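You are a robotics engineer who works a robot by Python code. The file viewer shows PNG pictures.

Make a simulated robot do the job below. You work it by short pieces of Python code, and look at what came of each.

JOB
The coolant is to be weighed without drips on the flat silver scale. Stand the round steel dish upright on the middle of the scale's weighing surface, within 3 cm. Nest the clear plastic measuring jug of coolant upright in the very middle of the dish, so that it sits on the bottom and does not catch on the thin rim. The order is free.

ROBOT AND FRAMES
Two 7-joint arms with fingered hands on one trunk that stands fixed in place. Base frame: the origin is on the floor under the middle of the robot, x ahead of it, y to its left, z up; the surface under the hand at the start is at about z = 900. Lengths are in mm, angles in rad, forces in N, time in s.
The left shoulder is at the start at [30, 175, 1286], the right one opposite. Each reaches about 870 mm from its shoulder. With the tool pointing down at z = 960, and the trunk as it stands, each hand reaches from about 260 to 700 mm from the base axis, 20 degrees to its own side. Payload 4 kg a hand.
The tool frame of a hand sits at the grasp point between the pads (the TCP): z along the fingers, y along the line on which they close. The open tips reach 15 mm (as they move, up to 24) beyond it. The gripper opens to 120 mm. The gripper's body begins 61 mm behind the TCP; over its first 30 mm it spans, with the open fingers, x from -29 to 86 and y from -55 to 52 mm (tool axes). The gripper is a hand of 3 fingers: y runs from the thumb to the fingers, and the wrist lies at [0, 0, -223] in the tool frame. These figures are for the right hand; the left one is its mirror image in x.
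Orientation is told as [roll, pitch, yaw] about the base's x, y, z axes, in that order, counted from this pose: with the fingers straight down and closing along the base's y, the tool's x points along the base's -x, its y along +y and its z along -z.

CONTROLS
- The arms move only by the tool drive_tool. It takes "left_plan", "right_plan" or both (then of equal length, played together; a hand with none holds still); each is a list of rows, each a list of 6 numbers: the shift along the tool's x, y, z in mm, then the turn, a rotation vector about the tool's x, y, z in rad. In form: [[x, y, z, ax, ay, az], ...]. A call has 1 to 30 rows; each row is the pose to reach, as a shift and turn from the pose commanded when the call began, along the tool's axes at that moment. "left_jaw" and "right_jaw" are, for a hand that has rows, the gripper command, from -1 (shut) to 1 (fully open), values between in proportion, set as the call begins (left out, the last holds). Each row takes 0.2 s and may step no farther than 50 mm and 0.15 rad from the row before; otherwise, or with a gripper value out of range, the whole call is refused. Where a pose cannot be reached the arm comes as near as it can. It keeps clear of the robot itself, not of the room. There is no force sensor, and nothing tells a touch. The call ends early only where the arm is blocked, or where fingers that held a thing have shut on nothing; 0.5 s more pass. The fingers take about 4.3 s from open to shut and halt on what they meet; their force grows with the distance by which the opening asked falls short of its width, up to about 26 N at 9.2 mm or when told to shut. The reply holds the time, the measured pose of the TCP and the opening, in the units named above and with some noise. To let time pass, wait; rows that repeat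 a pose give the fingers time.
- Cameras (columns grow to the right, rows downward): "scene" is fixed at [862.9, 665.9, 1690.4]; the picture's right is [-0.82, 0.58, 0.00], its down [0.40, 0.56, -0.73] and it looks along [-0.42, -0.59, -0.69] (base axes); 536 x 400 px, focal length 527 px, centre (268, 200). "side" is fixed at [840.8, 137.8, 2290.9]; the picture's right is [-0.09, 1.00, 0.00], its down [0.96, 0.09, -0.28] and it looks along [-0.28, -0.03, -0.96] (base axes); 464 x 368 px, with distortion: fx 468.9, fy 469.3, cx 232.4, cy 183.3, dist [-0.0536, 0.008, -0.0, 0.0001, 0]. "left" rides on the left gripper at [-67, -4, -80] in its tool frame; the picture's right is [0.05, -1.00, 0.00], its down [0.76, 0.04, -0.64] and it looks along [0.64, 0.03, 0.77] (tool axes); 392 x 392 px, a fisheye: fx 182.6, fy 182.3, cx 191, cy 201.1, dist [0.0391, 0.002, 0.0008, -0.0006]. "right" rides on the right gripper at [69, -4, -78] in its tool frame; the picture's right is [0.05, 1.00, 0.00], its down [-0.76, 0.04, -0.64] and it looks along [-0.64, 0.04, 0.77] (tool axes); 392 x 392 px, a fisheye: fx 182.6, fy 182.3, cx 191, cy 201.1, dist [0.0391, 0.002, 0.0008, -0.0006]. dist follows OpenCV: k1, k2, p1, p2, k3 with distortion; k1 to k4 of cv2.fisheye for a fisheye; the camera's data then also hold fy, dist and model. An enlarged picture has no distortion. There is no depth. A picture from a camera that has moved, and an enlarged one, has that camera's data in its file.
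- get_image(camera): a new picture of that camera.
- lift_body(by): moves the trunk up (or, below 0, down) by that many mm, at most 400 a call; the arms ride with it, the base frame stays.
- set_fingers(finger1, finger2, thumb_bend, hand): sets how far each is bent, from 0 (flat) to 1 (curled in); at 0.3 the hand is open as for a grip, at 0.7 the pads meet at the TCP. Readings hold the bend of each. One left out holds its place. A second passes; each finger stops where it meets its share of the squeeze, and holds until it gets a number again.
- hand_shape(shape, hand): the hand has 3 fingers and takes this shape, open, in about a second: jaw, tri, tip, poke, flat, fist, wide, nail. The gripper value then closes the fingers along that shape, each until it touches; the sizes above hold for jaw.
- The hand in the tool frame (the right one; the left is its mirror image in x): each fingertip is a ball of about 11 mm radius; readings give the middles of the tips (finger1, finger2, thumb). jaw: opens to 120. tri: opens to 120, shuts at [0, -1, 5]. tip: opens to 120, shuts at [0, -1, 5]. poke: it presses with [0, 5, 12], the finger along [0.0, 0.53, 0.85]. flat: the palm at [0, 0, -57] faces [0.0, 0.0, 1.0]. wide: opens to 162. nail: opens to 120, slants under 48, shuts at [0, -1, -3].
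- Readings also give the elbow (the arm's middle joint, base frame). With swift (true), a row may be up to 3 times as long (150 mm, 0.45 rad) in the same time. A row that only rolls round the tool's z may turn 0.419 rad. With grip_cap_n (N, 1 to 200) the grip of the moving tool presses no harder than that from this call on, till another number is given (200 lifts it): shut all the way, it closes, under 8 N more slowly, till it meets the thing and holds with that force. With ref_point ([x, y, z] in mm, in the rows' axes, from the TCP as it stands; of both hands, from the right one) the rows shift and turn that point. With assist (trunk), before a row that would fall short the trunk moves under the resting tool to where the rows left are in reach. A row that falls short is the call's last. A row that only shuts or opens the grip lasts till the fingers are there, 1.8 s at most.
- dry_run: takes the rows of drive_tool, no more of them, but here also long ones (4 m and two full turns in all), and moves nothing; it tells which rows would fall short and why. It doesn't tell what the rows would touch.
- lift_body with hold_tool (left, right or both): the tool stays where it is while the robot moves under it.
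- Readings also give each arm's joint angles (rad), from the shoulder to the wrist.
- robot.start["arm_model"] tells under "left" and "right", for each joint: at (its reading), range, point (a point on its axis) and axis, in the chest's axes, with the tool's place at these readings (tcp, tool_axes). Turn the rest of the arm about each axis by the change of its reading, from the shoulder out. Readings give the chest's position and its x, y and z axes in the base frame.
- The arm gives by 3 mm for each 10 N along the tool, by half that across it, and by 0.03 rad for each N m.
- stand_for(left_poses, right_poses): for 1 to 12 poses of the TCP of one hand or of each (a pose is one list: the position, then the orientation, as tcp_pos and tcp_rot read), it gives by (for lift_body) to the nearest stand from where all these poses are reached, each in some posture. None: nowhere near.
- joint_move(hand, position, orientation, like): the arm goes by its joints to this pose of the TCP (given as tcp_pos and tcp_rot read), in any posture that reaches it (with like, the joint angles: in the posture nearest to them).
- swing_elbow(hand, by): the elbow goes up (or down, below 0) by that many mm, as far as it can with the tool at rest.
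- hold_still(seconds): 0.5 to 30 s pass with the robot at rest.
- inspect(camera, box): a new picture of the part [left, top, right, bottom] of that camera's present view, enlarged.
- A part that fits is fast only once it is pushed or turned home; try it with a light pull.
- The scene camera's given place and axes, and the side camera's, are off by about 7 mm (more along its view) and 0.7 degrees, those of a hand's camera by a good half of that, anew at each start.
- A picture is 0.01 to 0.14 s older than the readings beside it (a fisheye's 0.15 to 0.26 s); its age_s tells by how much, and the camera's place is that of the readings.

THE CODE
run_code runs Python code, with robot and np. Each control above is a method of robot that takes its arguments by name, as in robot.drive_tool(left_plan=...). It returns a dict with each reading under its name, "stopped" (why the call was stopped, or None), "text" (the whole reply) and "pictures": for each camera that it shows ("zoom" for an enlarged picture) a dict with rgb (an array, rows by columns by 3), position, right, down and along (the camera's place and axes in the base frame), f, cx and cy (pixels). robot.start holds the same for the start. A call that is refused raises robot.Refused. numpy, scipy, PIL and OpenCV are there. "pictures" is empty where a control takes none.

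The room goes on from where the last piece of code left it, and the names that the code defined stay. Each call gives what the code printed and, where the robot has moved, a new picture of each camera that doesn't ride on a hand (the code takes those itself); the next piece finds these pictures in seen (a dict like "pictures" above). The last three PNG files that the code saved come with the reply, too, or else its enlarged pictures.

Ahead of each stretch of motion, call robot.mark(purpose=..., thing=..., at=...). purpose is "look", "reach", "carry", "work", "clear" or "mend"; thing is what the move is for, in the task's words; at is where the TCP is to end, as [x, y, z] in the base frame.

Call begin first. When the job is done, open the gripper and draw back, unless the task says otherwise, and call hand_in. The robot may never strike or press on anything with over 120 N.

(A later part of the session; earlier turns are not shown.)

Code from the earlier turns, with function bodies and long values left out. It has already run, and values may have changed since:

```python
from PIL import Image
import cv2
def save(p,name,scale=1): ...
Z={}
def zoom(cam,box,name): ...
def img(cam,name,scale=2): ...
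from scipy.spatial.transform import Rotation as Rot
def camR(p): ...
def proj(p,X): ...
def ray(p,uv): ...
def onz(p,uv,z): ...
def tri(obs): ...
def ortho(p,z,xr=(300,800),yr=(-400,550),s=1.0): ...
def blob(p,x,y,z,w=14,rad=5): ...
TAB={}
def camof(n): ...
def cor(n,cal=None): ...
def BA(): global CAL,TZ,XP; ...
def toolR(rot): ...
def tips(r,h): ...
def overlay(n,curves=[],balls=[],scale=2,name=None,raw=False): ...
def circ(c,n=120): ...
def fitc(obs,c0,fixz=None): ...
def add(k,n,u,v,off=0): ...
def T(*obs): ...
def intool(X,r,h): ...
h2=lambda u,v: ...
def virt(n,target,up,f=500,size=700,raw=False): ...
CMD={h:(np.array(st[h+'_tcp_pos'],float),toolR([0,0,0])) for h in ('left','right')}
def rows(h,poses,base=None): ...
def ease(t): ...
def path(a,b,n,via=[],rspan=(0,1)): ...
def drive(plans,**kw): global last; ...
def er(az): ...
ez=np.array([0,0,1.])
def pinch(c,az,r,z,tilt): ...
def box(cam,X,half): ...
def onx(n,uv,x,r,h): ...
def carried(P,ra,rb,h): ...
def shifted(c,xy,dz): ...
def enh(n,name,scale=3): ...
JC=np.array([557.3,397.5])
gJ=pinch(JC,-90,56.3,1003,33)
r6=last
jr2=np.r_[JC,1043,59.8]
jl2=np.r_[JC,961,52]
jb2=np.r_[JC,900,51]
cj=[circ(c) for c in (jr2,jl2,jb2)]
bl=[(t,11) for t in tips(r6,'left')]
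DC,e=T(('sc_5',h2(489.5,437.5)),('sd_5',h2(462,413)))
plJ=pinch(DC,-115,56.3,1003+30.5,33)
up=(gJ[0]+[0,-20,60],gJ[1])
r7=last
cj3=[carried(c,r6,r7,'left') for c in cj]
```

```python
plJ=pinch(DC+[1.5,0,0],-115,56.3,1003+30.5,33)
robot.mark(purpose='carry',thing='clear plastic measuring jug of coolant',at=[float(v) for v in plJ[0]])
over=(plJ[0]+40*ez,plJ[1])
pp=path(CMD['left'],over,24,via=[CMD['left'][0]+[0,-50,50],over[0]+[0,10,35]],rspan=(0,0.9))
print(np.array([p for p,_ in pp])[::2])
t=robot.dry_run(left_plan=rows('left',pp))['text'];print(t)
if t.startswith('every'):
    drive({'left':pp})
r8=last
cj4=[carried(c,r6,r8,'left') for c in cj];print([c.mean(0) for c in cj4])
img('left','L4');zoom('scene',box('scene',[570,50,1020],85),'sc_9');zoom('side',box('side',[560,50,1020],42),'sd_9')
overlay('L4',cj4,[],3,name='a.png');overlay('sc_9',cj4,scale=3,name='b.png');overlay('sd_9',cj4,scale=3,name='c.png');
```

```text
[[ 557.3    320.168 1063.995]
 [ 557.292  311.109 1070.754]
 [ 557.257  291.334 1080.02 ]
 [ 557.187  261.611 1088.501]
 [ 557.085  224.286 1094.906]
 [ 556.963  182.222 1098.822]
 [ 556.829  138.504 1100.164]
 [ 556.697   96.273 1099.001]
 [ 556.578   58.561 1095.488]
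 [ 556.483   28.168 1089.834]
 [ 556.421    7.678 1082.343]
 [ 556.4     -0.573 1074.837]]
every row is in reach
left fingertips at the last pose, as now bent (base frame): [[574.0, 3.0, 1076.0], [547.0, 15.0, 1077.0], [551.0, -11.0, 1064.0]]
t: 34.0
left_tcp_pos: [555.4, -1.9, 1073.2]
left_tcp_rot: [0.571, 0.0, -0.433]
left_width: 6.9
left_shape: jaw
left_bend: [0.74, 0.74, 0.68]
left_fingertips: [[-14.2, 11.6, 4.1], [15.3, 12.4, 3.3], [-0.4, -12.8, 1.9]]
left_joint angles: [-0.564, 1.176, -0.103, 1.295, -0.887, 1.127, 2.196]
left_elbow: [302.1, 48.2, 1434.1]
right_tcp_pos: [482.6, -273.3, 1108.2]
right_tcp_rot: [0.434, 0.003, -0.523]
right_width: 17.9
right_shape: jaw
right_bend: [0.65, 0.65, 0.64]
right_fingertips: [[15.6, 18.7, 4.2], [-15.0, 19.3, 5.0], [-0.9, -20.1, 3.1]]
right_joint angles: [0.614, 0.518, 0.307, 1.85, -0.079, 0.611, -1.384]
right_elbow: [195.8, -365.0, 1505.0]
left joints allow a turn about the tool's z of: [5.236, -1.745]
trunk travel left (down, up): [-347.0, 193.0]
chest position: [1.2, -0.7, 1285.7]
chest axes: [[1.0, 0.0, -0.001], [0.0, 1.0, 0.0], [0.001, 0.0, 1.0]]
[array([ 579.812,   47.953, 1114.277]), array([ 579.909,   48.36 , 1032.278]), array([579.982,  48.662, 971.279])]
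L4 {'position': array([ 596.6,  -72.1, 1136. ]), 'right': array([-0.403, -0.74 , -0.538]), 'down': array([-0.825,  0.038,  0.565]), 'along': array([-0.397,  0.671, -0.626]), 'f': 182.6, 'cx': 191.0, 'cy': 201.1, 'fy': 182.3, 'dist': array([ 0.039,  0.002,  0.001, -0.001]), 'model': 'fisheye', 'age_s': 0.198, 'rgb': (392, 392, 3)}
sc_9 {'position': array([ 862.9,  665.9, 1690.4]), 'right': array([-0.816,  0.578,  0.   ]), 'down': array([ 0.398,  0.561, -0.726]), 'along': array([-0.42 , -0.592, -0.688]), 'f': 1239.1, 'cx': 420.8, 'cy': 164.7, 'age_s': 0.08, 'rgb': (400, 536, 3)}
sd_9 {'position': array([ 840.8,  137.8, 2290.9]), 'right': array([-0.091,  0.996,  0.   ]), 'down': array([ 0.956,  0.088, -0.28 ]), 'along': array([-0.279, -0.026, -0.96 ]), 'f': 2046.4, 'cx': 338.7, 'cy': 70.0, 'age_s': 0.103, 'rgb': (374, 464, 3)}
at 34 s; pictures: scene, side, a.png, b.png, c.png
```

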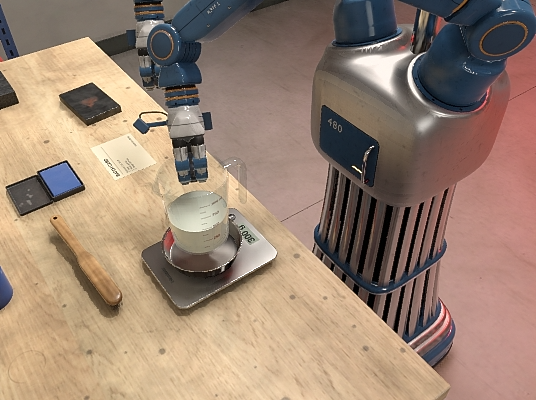

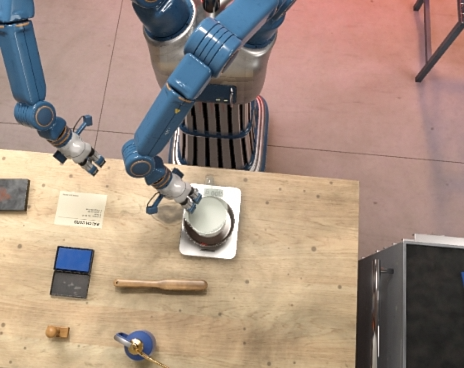

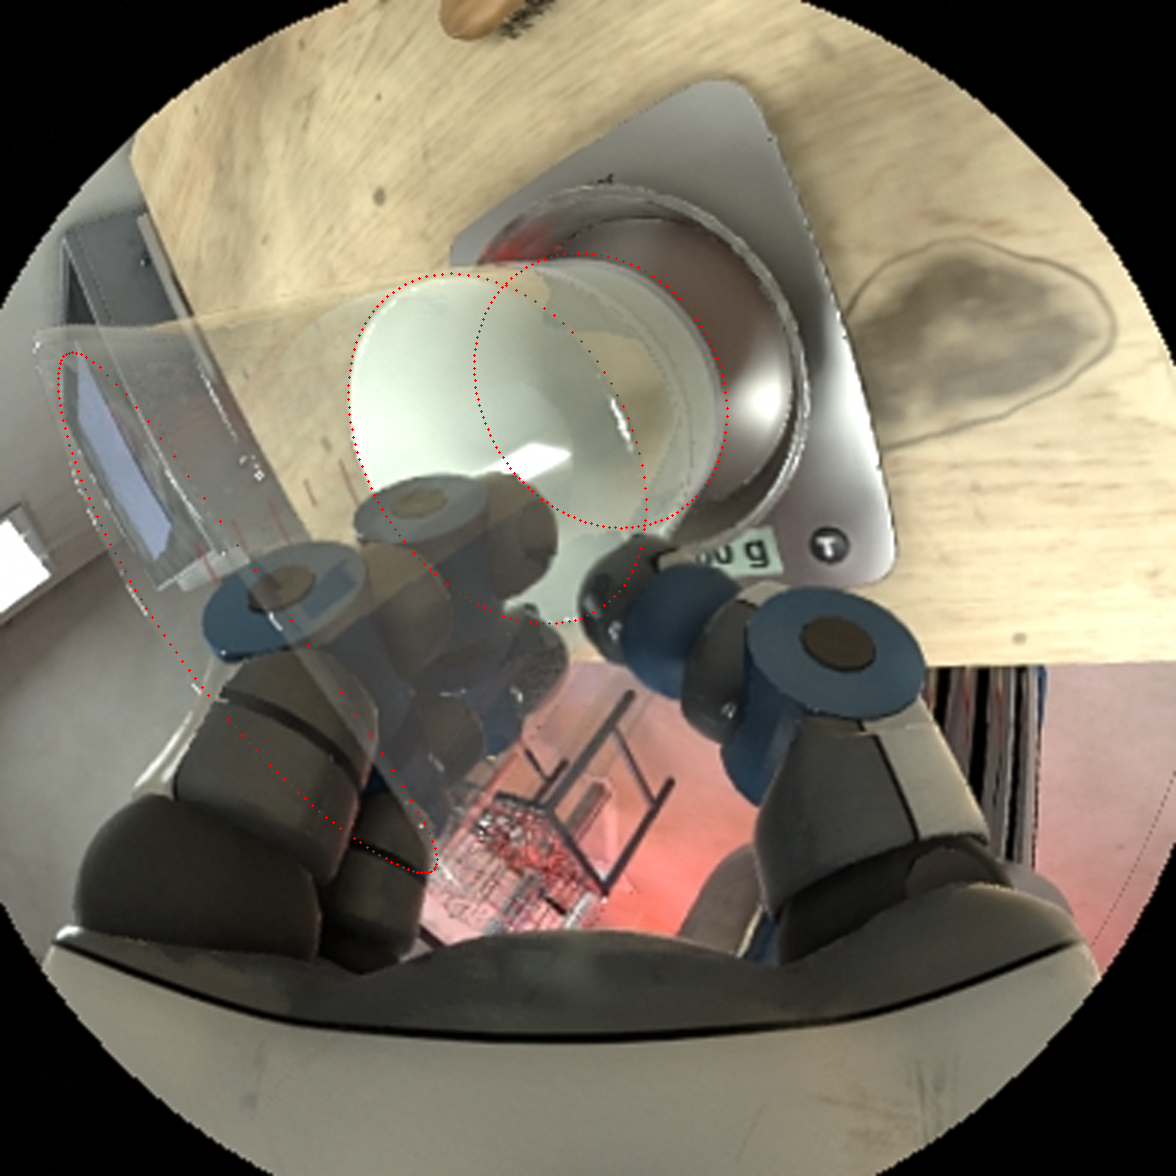

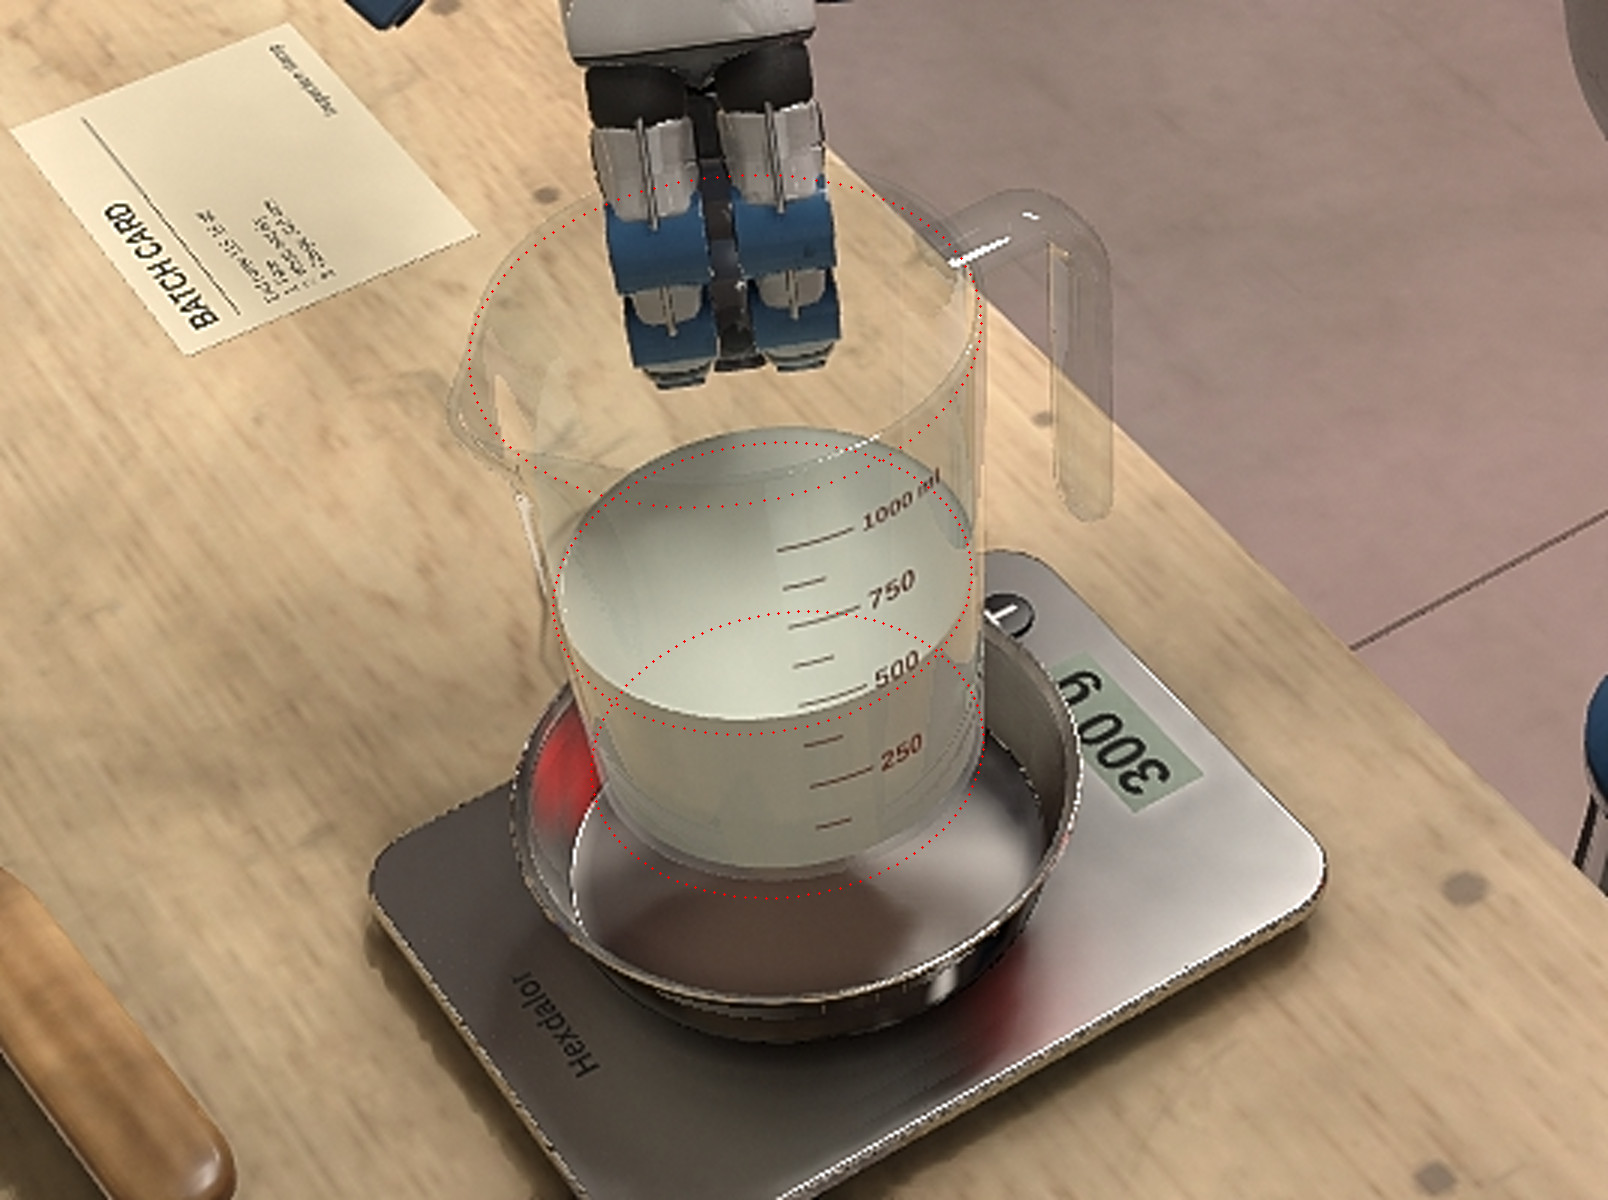

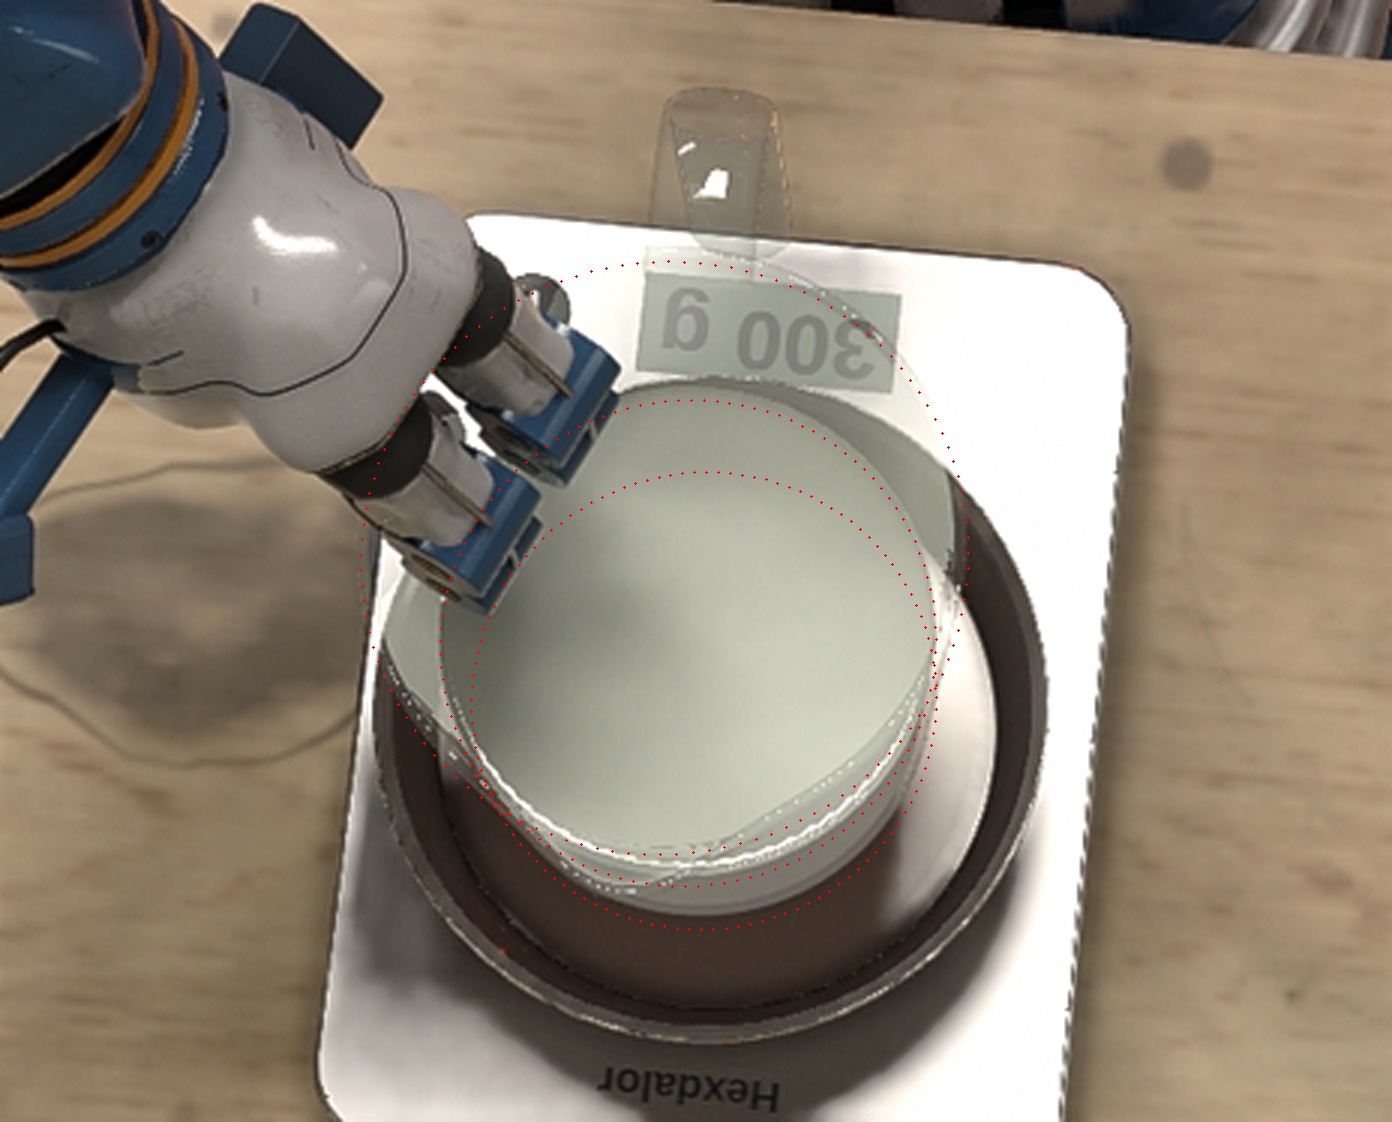

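```python
h3=lambda L:[((u+.5)/3,(v+.5)/3) for u,v in L]
l=fitc({'sc_9':h3([(557,598),(790,426),(976,555),(740,721),(620,690),(900,678),(640,472),(910,455)]),'sd_9':h3([(700,386),(932,620),(680,873),(850,443)])},[578,50,1035,52])
b=fitc({'sc_9':h3([(770,880),(640,838),(900,848),(985,740)]),'sd_9':h3([(710,914),(850,862),(600,890),(905,795)])},[578,50,975,51])
zoom('scene',box('scene',[578,50,985],48),'sc_10');zoom('side',box('side',[575,50,1020],32),'sd_10');img('right','R5')
dd=[circ(np.r_[DC,63.2]),circ(np.r_[DC+28.7*ez,74.5])]
overlay('sc_10',[circ(l,60),circ(b,60)]+dd,scale=3,name='b.png');overlay('sd_10',[circ(l,60),circ(b,60)]+dd,scale=3,name='c.png');overlay('R5',[circ(l,30),circ(b,30)],scale=3,name='a.png');
```

```text
[ 577.433   47.462 1034.669   52.239] rms 0.44490556206264187
[578.024  49.046 976.356  50.473] rms 0.11894024093848271
sc_10 {'position': array([ 862.9,  665.9, 1690.4]), 'right': array([-0.816,  0.578,  0.   ]), 'down': array([ 0.398,  0.561, -0.726]), 'along': array([-0.42 , -0.592, -0.688]), 'f': 2190.1, 'cx': 548.5, 'cy': 75.3, 'age_s': 0.08, 'rgb': (400, 536, 3)}
sd_10 {'position': array([ 840.8,  137.8, 2290.9]), 'right': array([-0.091,  0.996,  0.   ]), 'down': array([ 0.956,  0.088, -0.28 ]), 'along': array([-0.279, -0.026, -0.96 ]), 'f': 2715.1, 'cx': 373.4, 'cy': 3.1, 'age_s': 0.103, 'rgb': (374, 464, 3)}
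R5 {'position': array([ 404. , -269.6, 1175.9]), 'right': array([0.405, 0.812, 0.421]), 'down': array([ 0.549, -0.584,  0.598]), 'along': array([ 0.732, -0.011, -0.682]), 'f': 182.6, 'cx': 191.0, 'cy': 201.1, 'fy': 182.3, 'dist': array([ 0.039,  0.002,  0.001, -0.001]), 'model': 'fisheye', 'age_s': 0.195, 'rgb': (392, 392, 3)}
at 34 s; pictures: b.png, c.png, a.png
```

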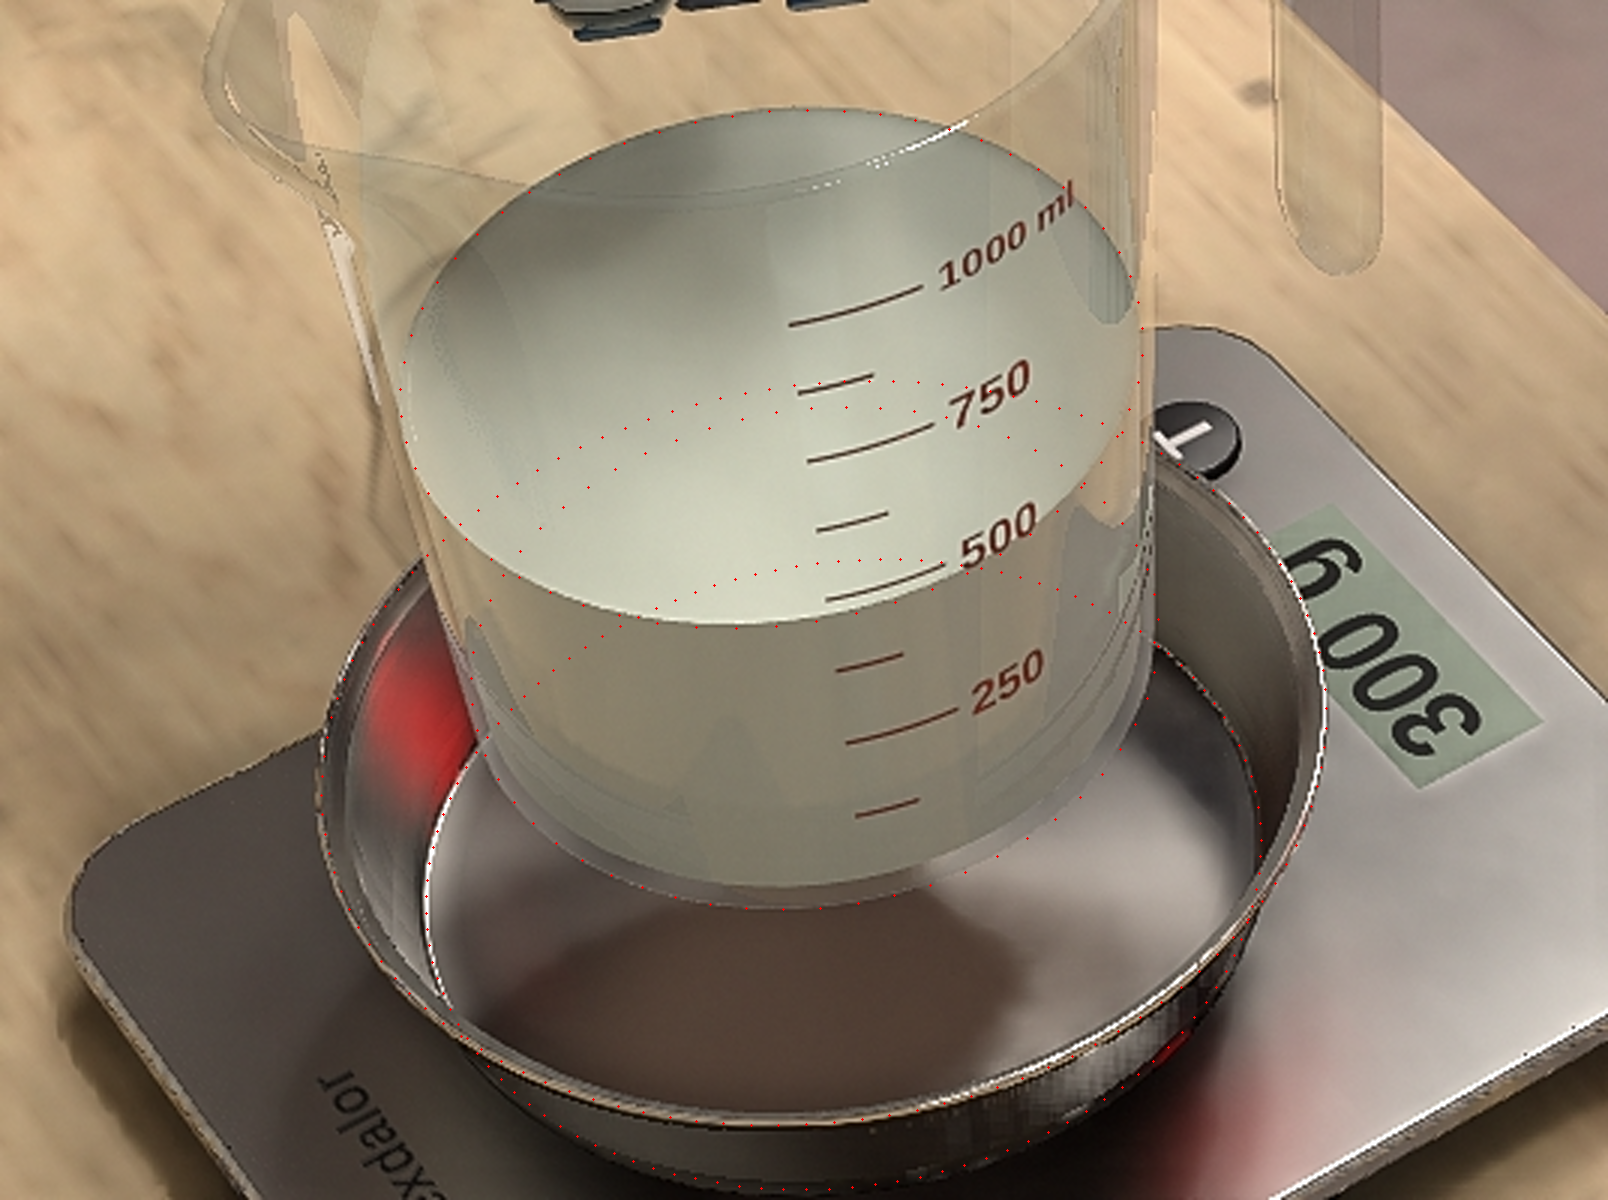

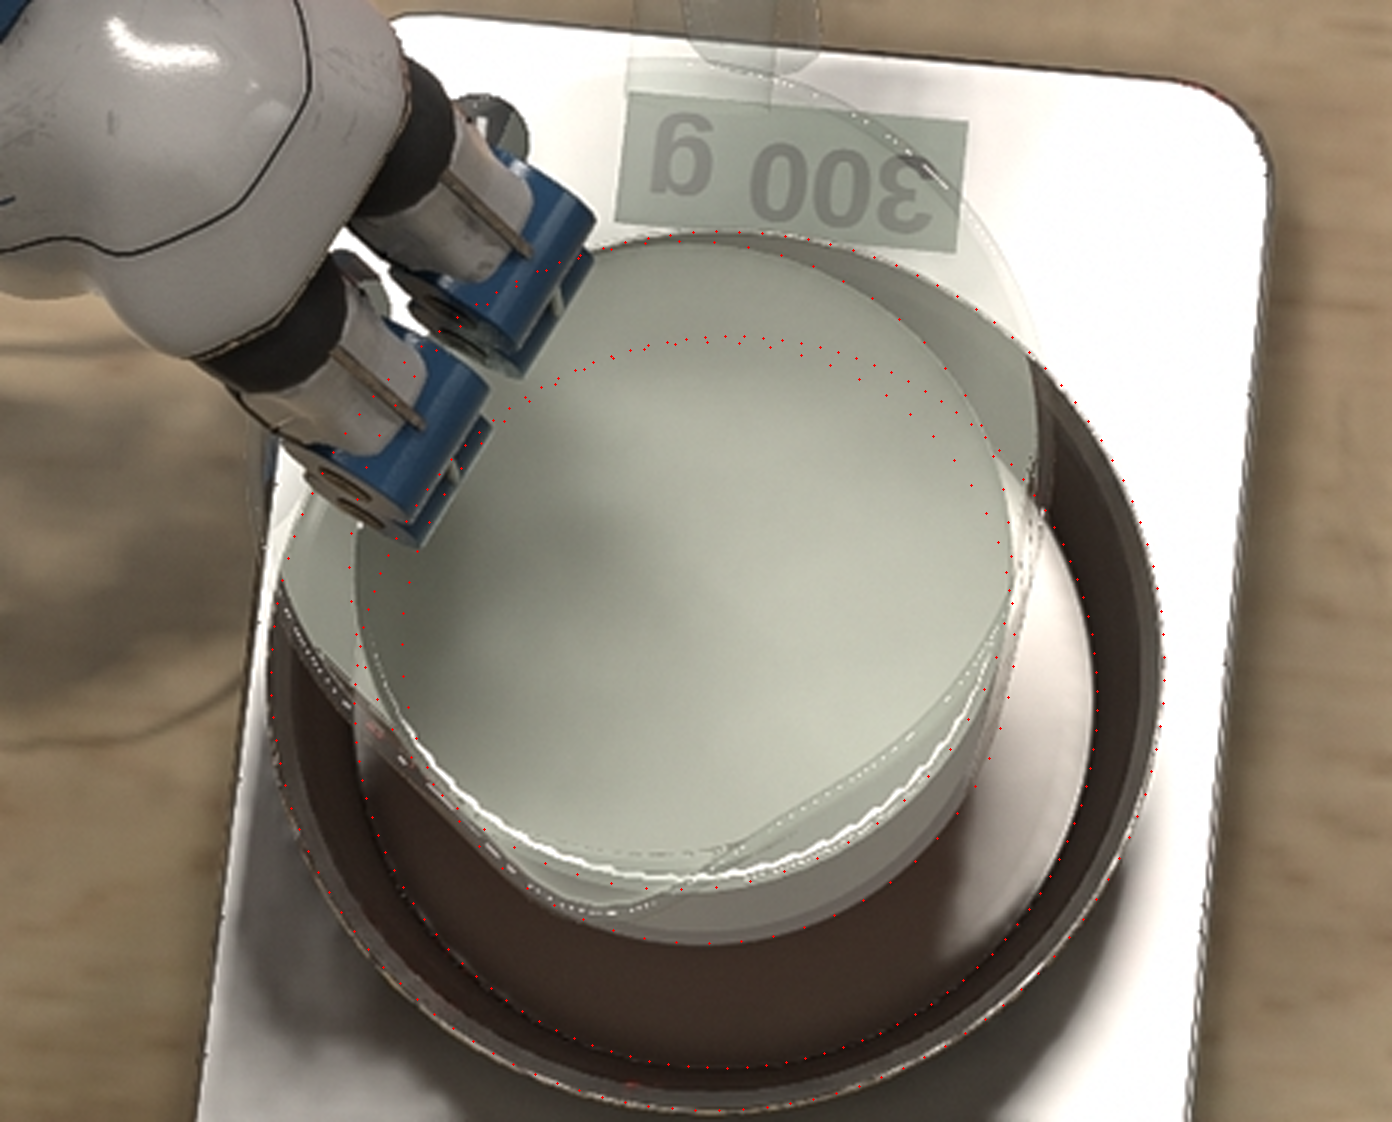

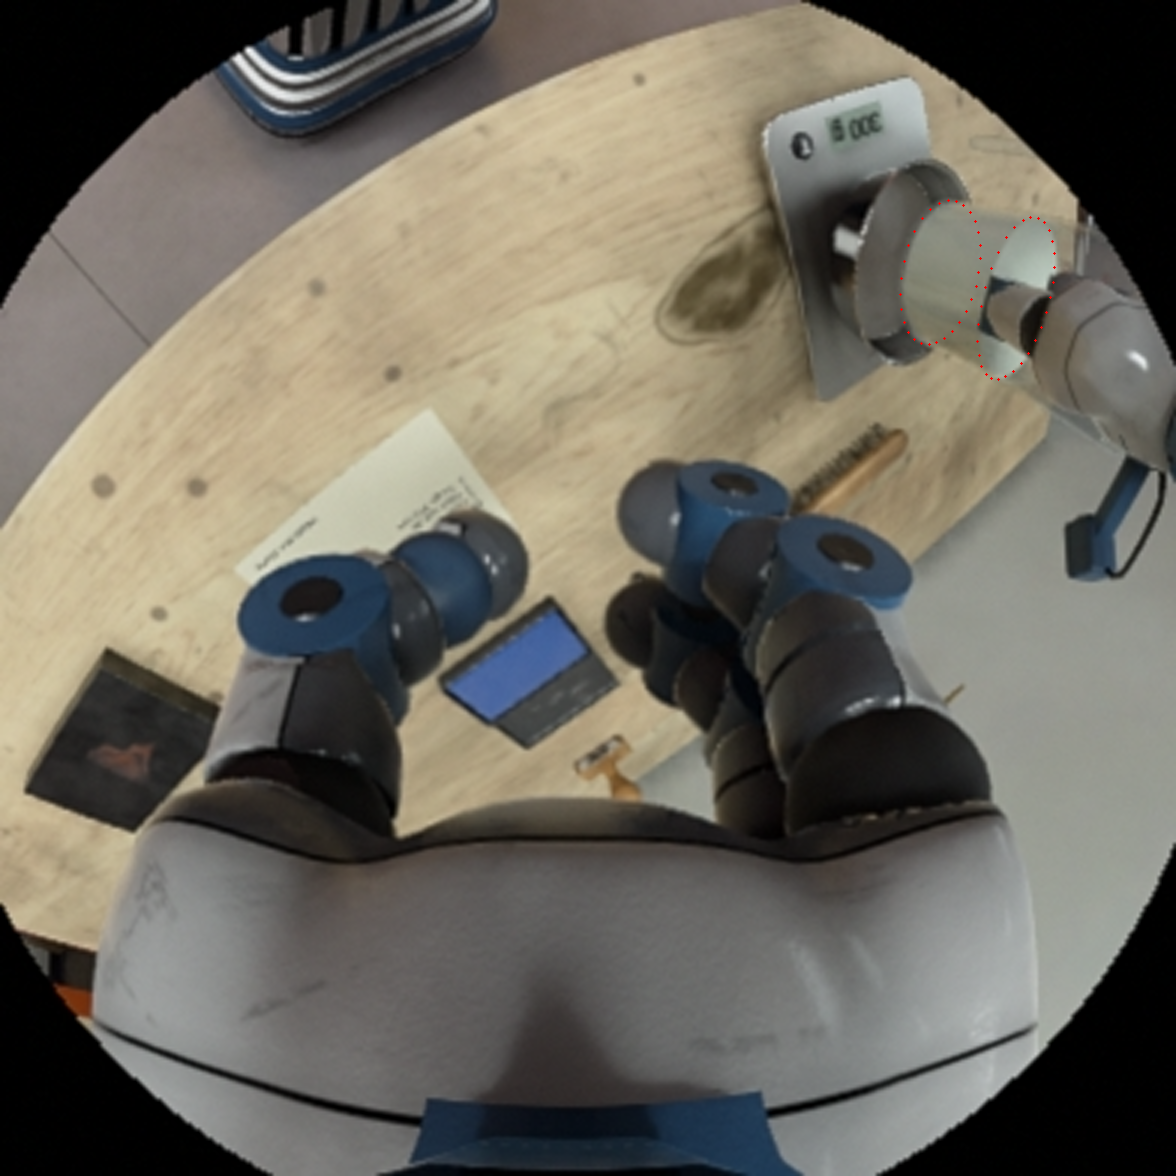

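```python
rc=fitc({'sd_10':h3([(1058,460),(246,470),(660,57),(940,172),(285,625)])},[577,46,1117,60],1117)
ax=np.r_[rc[:2]-b[:2],141.];ax/=np.linalg.norm(ax);print('lean',ax)
Q=Rot.from_rotvec(0.8*np.cross(ax,ez)).as_matrix()
B=np.array([577.9,48.8,973.7]);p0,R0=CMD['left']
plJ=(DC+Q@(p0-B),Q@R0);print(plJ[0]-p0)
assert np.hypot(*ax[:2])<0.04
robot.mark(purpose='carry',thing='clear plastic measuring jug of coolant',at=[float(v) for v in plJ[0]])
drive({'left':path(CMD['left'],plJ,10)})
r9=last
zoom('scene',box('scene',[570,50,965],55),'sc_11');zoom('side',box('side',[570,50,980],34),'sd_11');img('left','L5')
tg=[circ(np.r_[DC+61*ez,52.2],60),circ(np.r_[DC+2*ez,50.5],60)]
overlay('sc_11',tg,scale=3,name='b.png');overlay('sd_11',tg,scale=3,name='c.png');overlay('L5',[],scale=2,name='a.png');
```

```text
[ 577.896   47.748 1117.      60.089] rms 0.11858347631943306
lean [-0.001 -0.009  1.   ]
[  0.865   1.876 -42.682]
t: 36.2
left_tcp_pos: [557.2, -0.1, 1032.4]
left_tcp_rot: [0.571, 0.0, -0.435]
left_width: 6.9
left_shape: jaw
left_bend: [0.74, 0.74, 0.68]
left_fingertips: [[-14.2, 11.6, 4.1], [15.3, 12.4, 3.3], [-0.4, -12.8, 1.9]]
left_joint angles: [-0.55, 1.255, -0.124, 1.276, -0.901, 1.066, 2.231]
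left_elbow: [312.1, 40.8, 1408.1]
right_tcp_pos: [482.3, -273.4, 1108.4]
right_tcp_rot: [0.434, 0.003, -0.523]
right_width: 17.9
right_shape: jaw
right_bend: [0.65, 0.65, 0.64]
right_fingertips: [[15.6, 18.7, 4.2], [-15.0, 19.3, 5.0], [-0.9, -20.1, 3.1]]
right_joint angles: [0.614, 0.518, 0.307, 1.85, -0.079, 0.611, -1.384]
right_elbow: [195.8, -365.0, 1505.0]
left joints allow a turn about the tool's z of: [5.236, -1.745]
trunk travel left (down, up): [-347.0, 193.0]
chest position: [0.7, -0.8, 1285.7]
chest axes: [[1.0, 0.0, -0.0007], [0.0, 1.0, 0.0001], [0.0007, -0.0001, 1.0]]
sc_11 {'position': array([ 862.9,  665.9, 1690.4]), 'right': array([-0.816,  0.578,  0.   ]), 'down': array([ 0.398,  0.561, -0.726]), 'along': array([-0.42 , -0.592, -0.688]), 'f': 1916.7, 'cx': 495.3, 'cy': 69.1, 'age_s': 0.087, 'rgb': (400, 536, 3)}
sd_11 {'position': array([ 840.8,  137.8, 2290.9]), 'right': array([-0.091,  0.996,  0.   ]), 'down': array([ 0.956,  0.088, -0.28 ]), 'along': array([-0.279, -0.026, -0.96 ]), 'f': 2524.0, 'cx': 358.3, 'cy': 10.7, 'age_s': 0.109, 'rgb': (374, 464, 3)}
L5 {'position': array([ 597.3,  -69.1, 1097.2]), 'right': array([-0.401, -0.74 , -0.539]), 'down': array([-0.826,  0.038,  0.562]), 'along': array([-0.396,  0.671, -0.627]), 'f': 182.6, 'cx': 191.0, 'cy': 201.1, 'fy': 182.3, 'dist': array([ 0.039,  0.002,  0.001, -0.001]), 'model': 'fisheye', 'age_s': 0.204, 'rgb': (392, 392, 3)}
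at 36 s; pictures: scene, side, b.png, c.png, a.png
```

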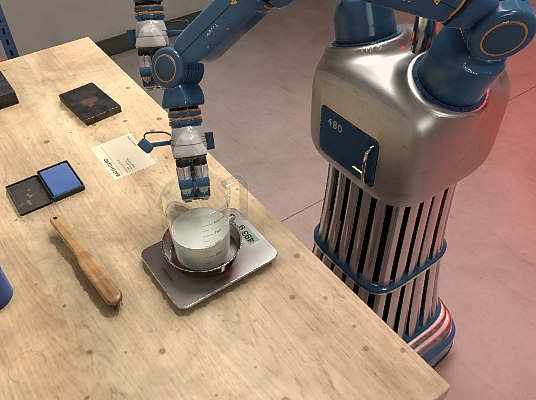

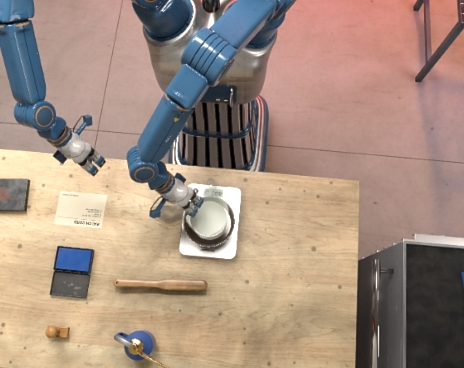

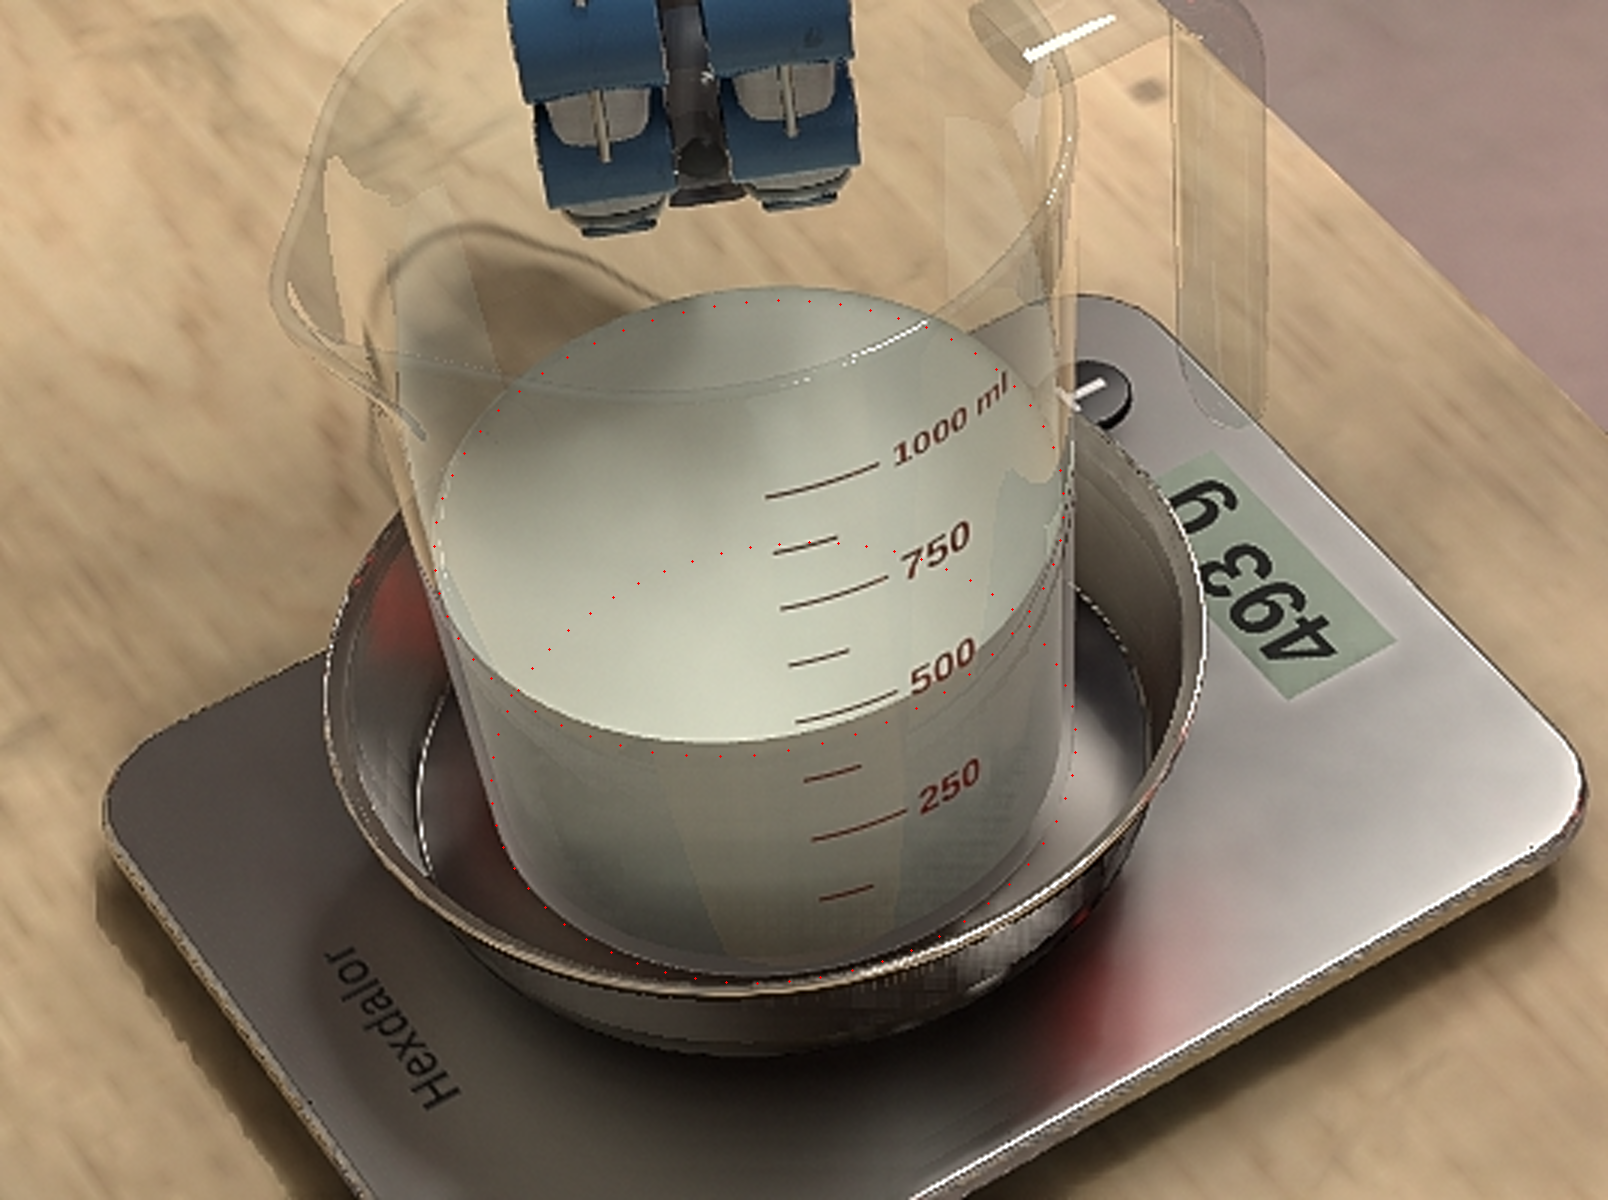

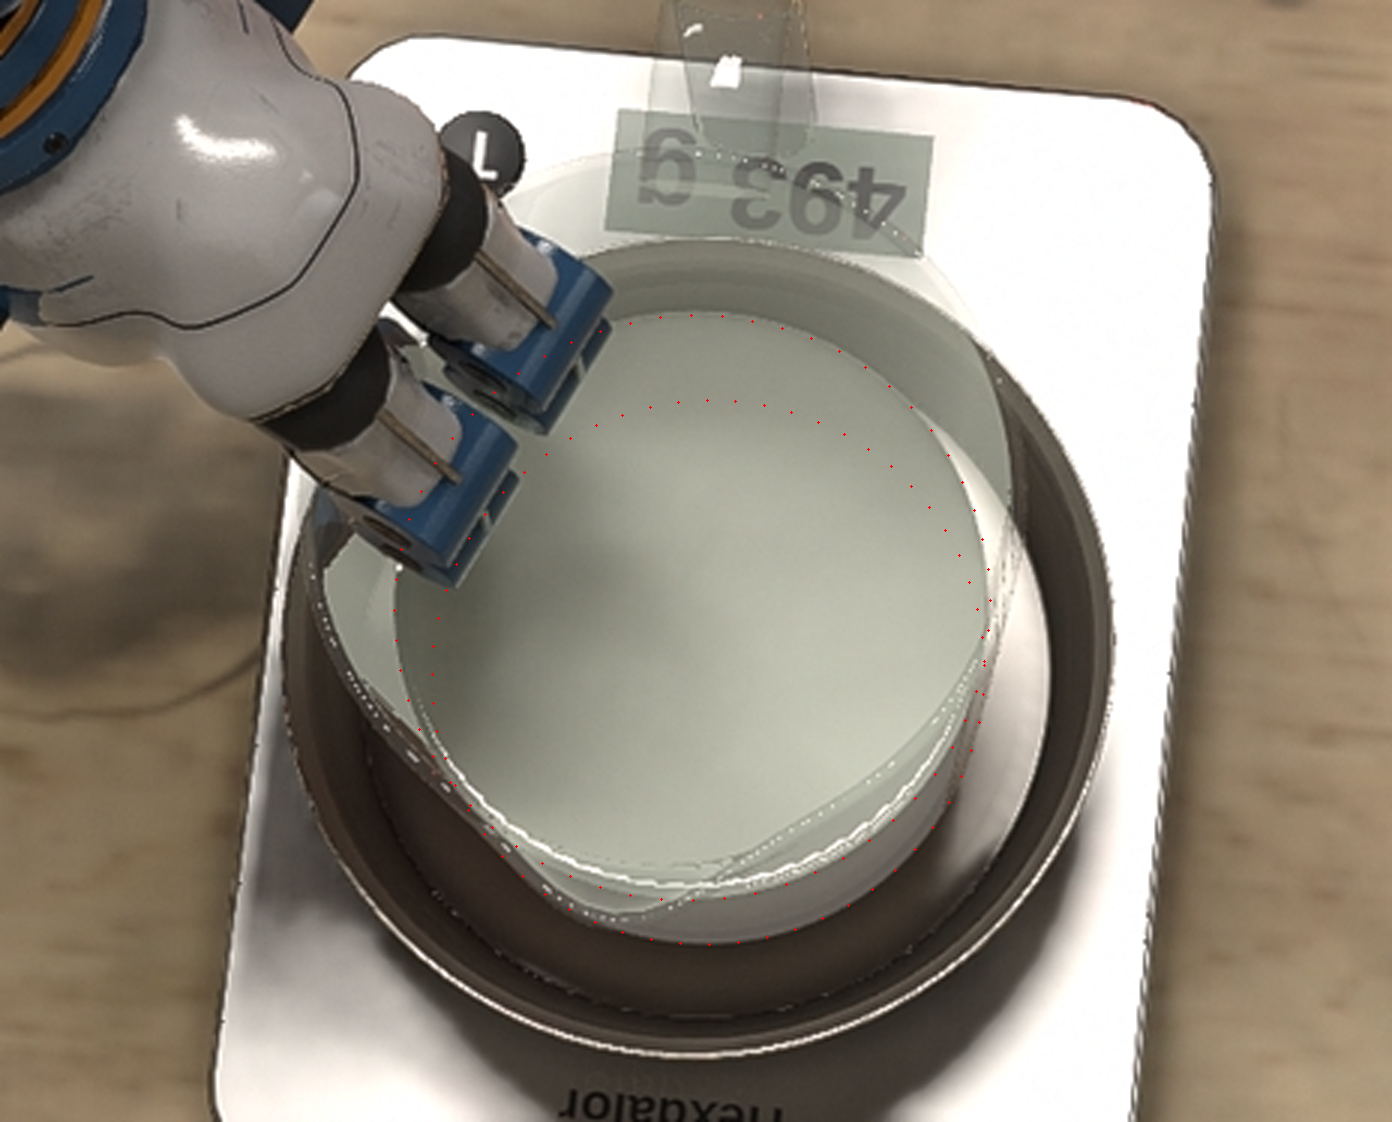

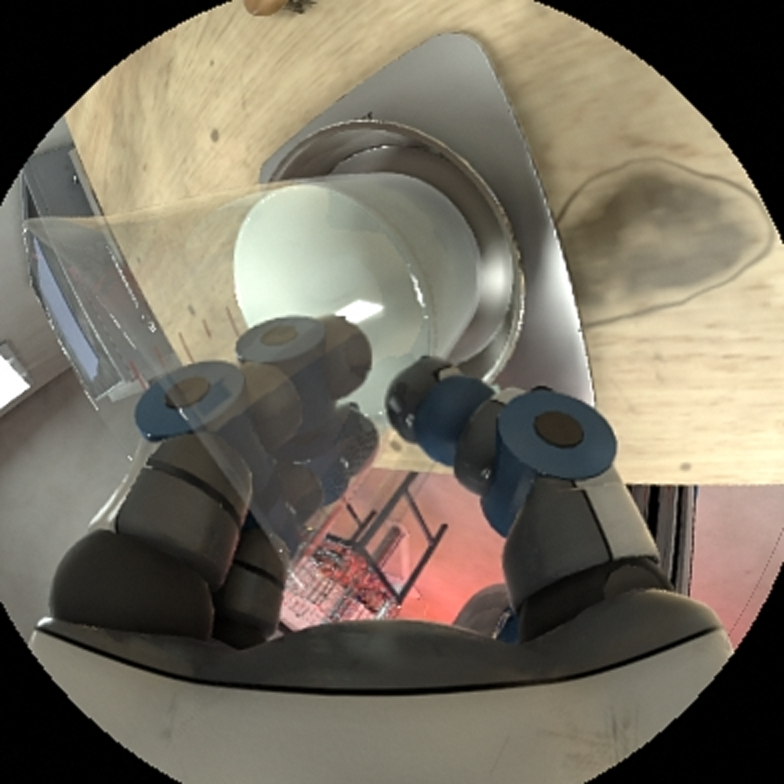

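```python
parkL=(np.array([490,200,1215.]),toolR([np.radians(18),0,np.radians(-10)]))
robot.mark(purpose='clear',thing='clear plastic measuring jug of coolant',at=[float(v) for v in parkL[0]])
drive({'left':[(CMD['left'][0]-0.7*ez,CMD['left'][1])]},left_jaw=24/60-1)
p0=CMD['left'][0];uJ=ez+0.075*er(-115)
pp=path(CMD['left'],parkL,18,via=[p0+90*uJ,p0+140*uJ,p0+170*uJ,p0+180*uJ],rspan=(0.35,1))
print(np.array([p-p0 for p,_ in pp]))
t=robot.dry_run(left_plan=rows('left',pp))['text'];print(t)
if last['left_width']>20 and t.startswith('every'):
    drive({'left':pp})
zoom('scene',box('scene',[570,50,985],66),'sc_12');zoom('side',box('side',[565,50,950],42),'sd_12')
overlay('sc_12',tg,scale=3,name='b.png');overlay('sd_12',tg,scale=3,name='c.png');
```

```text
t: 37.7
left_tcp_pos: [556.8, 0.7, 1029.9]
left_tcp_rot: [0.571, 0.0, -0.435]
left_width: 25.3
left_shape: jaw
left_bend: [0.62, 0.62, 0.62]
left_fingertips: [[-15.0, 22.9, 5.1], [15.1, 22.5, 4.8], [0.2, -24.3, 3.3]]
left_joint angles: [-0.548, 1.257, -0.126, 1.276, -0.901, 1.065, 2.229]
left_elbow: [311.5, 43.1, 1403.7]
right_tcp_pos: [481.1, -272.1, 1108.0]
right_tcp_rot: [0.434, 0.003, -0.523]
right_width: 17.9
right_shape: jaw
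right_bend: [0.65, 0.65, 0.64]
right_fingertips: [[15.6, 18.7, 4.2], [-15.0, 19.3, 5.0], [-0.9, -20.1, 3.1]]
right_joint angles: [0.614, 0.518, 0.307, 1.85, -0.079, 0.611, -1.384]
right_elbow: [195.8, -365.0, 1505.0]
left joints allow a turn about the tool's z of: [5.236, -1.745]
trunk travel left (down, up): [-347.0, 193.0]
chest position: [0.4, 0.7, 1285.2]
chest axes: [[1.0, 0.0, -0.0004], [0.0, 1.0, 0.0], [0.0004, 0.0, 1.0]]
[[ -0.088  -0.19    2.792]
 [ -0.351  -0.753  11.083]
 [ -0.78   -1.673  24.622]
 [ -1.364  -2.92   42.996]
 [ -2.089  -4.433  65.649]
 [ -2.98   -6.015  91.901]
 [ -4.28   -6.686 120.972]
 [ -7.593  -0.566 150.896]
 [-15.522  23.527 169.254]
 [-24.536  53.37  176.279]
 [-33.286  82.938 179.706]
 [-41.468 110.808 181.68 ]
 [-48.847 136.037 182.921]
 [-55.207 157.828 183.737]
 [-60.362 175.51  184.278]
 [-64.158 188.54  184.625]
 [-66.482 196.521 184.82 ]
 [-67.264 199.209 184.882]]
every row is in reach
left fingertips at the last pose, as now bent (base frame): [[508.0, 220.0, 1217.0], [478.0, 225.0, 1217.0], [485.0, 178.0, 1204.0]]
t: 41.8
left_tcp_pos: [487.9, 200.3, 1214.5]
left_tcp_rot: [0.314, 0.005, -0.172]
left_width: 24.9
left_shape: jaw
left_bend: [0.62, 0.62, 0.62]
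left_fingertips: [[-15.0, 22.9, 5.1], [15.1, 22.5, 4.8], [0.2, -24.3, 3.3]]
left_joint angles: [-0.307, 0.496, -0.145, 1.731, -0.674, 1.098, 1.937]
left_elbow: [213.2, 222.6, 1560.6]
right_tcp_pos: [481.1, -272.2, 1108.1]
right_tcp_rot: [0.434, 0.003, -0.523]
right_width: 17.9
right_shape: jaw
right_bend: [0.65, 0.65, 0.64]
right_fingertips: [[15.6, 18.7, 4.2], [-15.0, 19.3, 5.0], [-0.9, -20.1, 3.1]]
right_joint angles: [0.614, 0.518, 0.307, 1.85, -0.079, 0.611, -1.384]
right_elbow: [195.8, -365.0, 1505.0]
left joints allow a turn about the tool's z of: [5.236, -2.443]
trunk travel left (down, up): [-347.0, 193.0]
chest position: [0.3, 0.6, 1285.0]
chest axes: [[1.0, 0.0, -0.0004], [0.0, 1.0, 0.0001], [0.0004, -0.0001, 1.0]]
sc_12 {'position': array([ 862.9,  665.9, 1690.4]), 'right': array([-0.816,  0.578,  0.   ]), 'down': array([ 0.398,  0.561, -0.726]), 'along': array([-0.42 , -0.592, -0.688]), 'f': 1596.2, 'cx': 460.3, 'cy': 112.2, 'age_s': 0.102, 'rgb': (400, 536, 3)}
sd_12 {'position': array([ 840.8,  137.8, 2290.9]), 'right': array([-0.091,  0.996,  0.   ]), 'down': array([ 0.956,  0.088, -0.28 ]), 'along': array([-0.279, -0.026, -0.96 ]), 'f': 2046.4, 'cx': 334.4, 'cy': 39.3, 'age_s': 0.125, 'rgb': (374, 464, 3)}
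at 42 s; pictures: scene, side, sd_12.png, b.png, c.png
```

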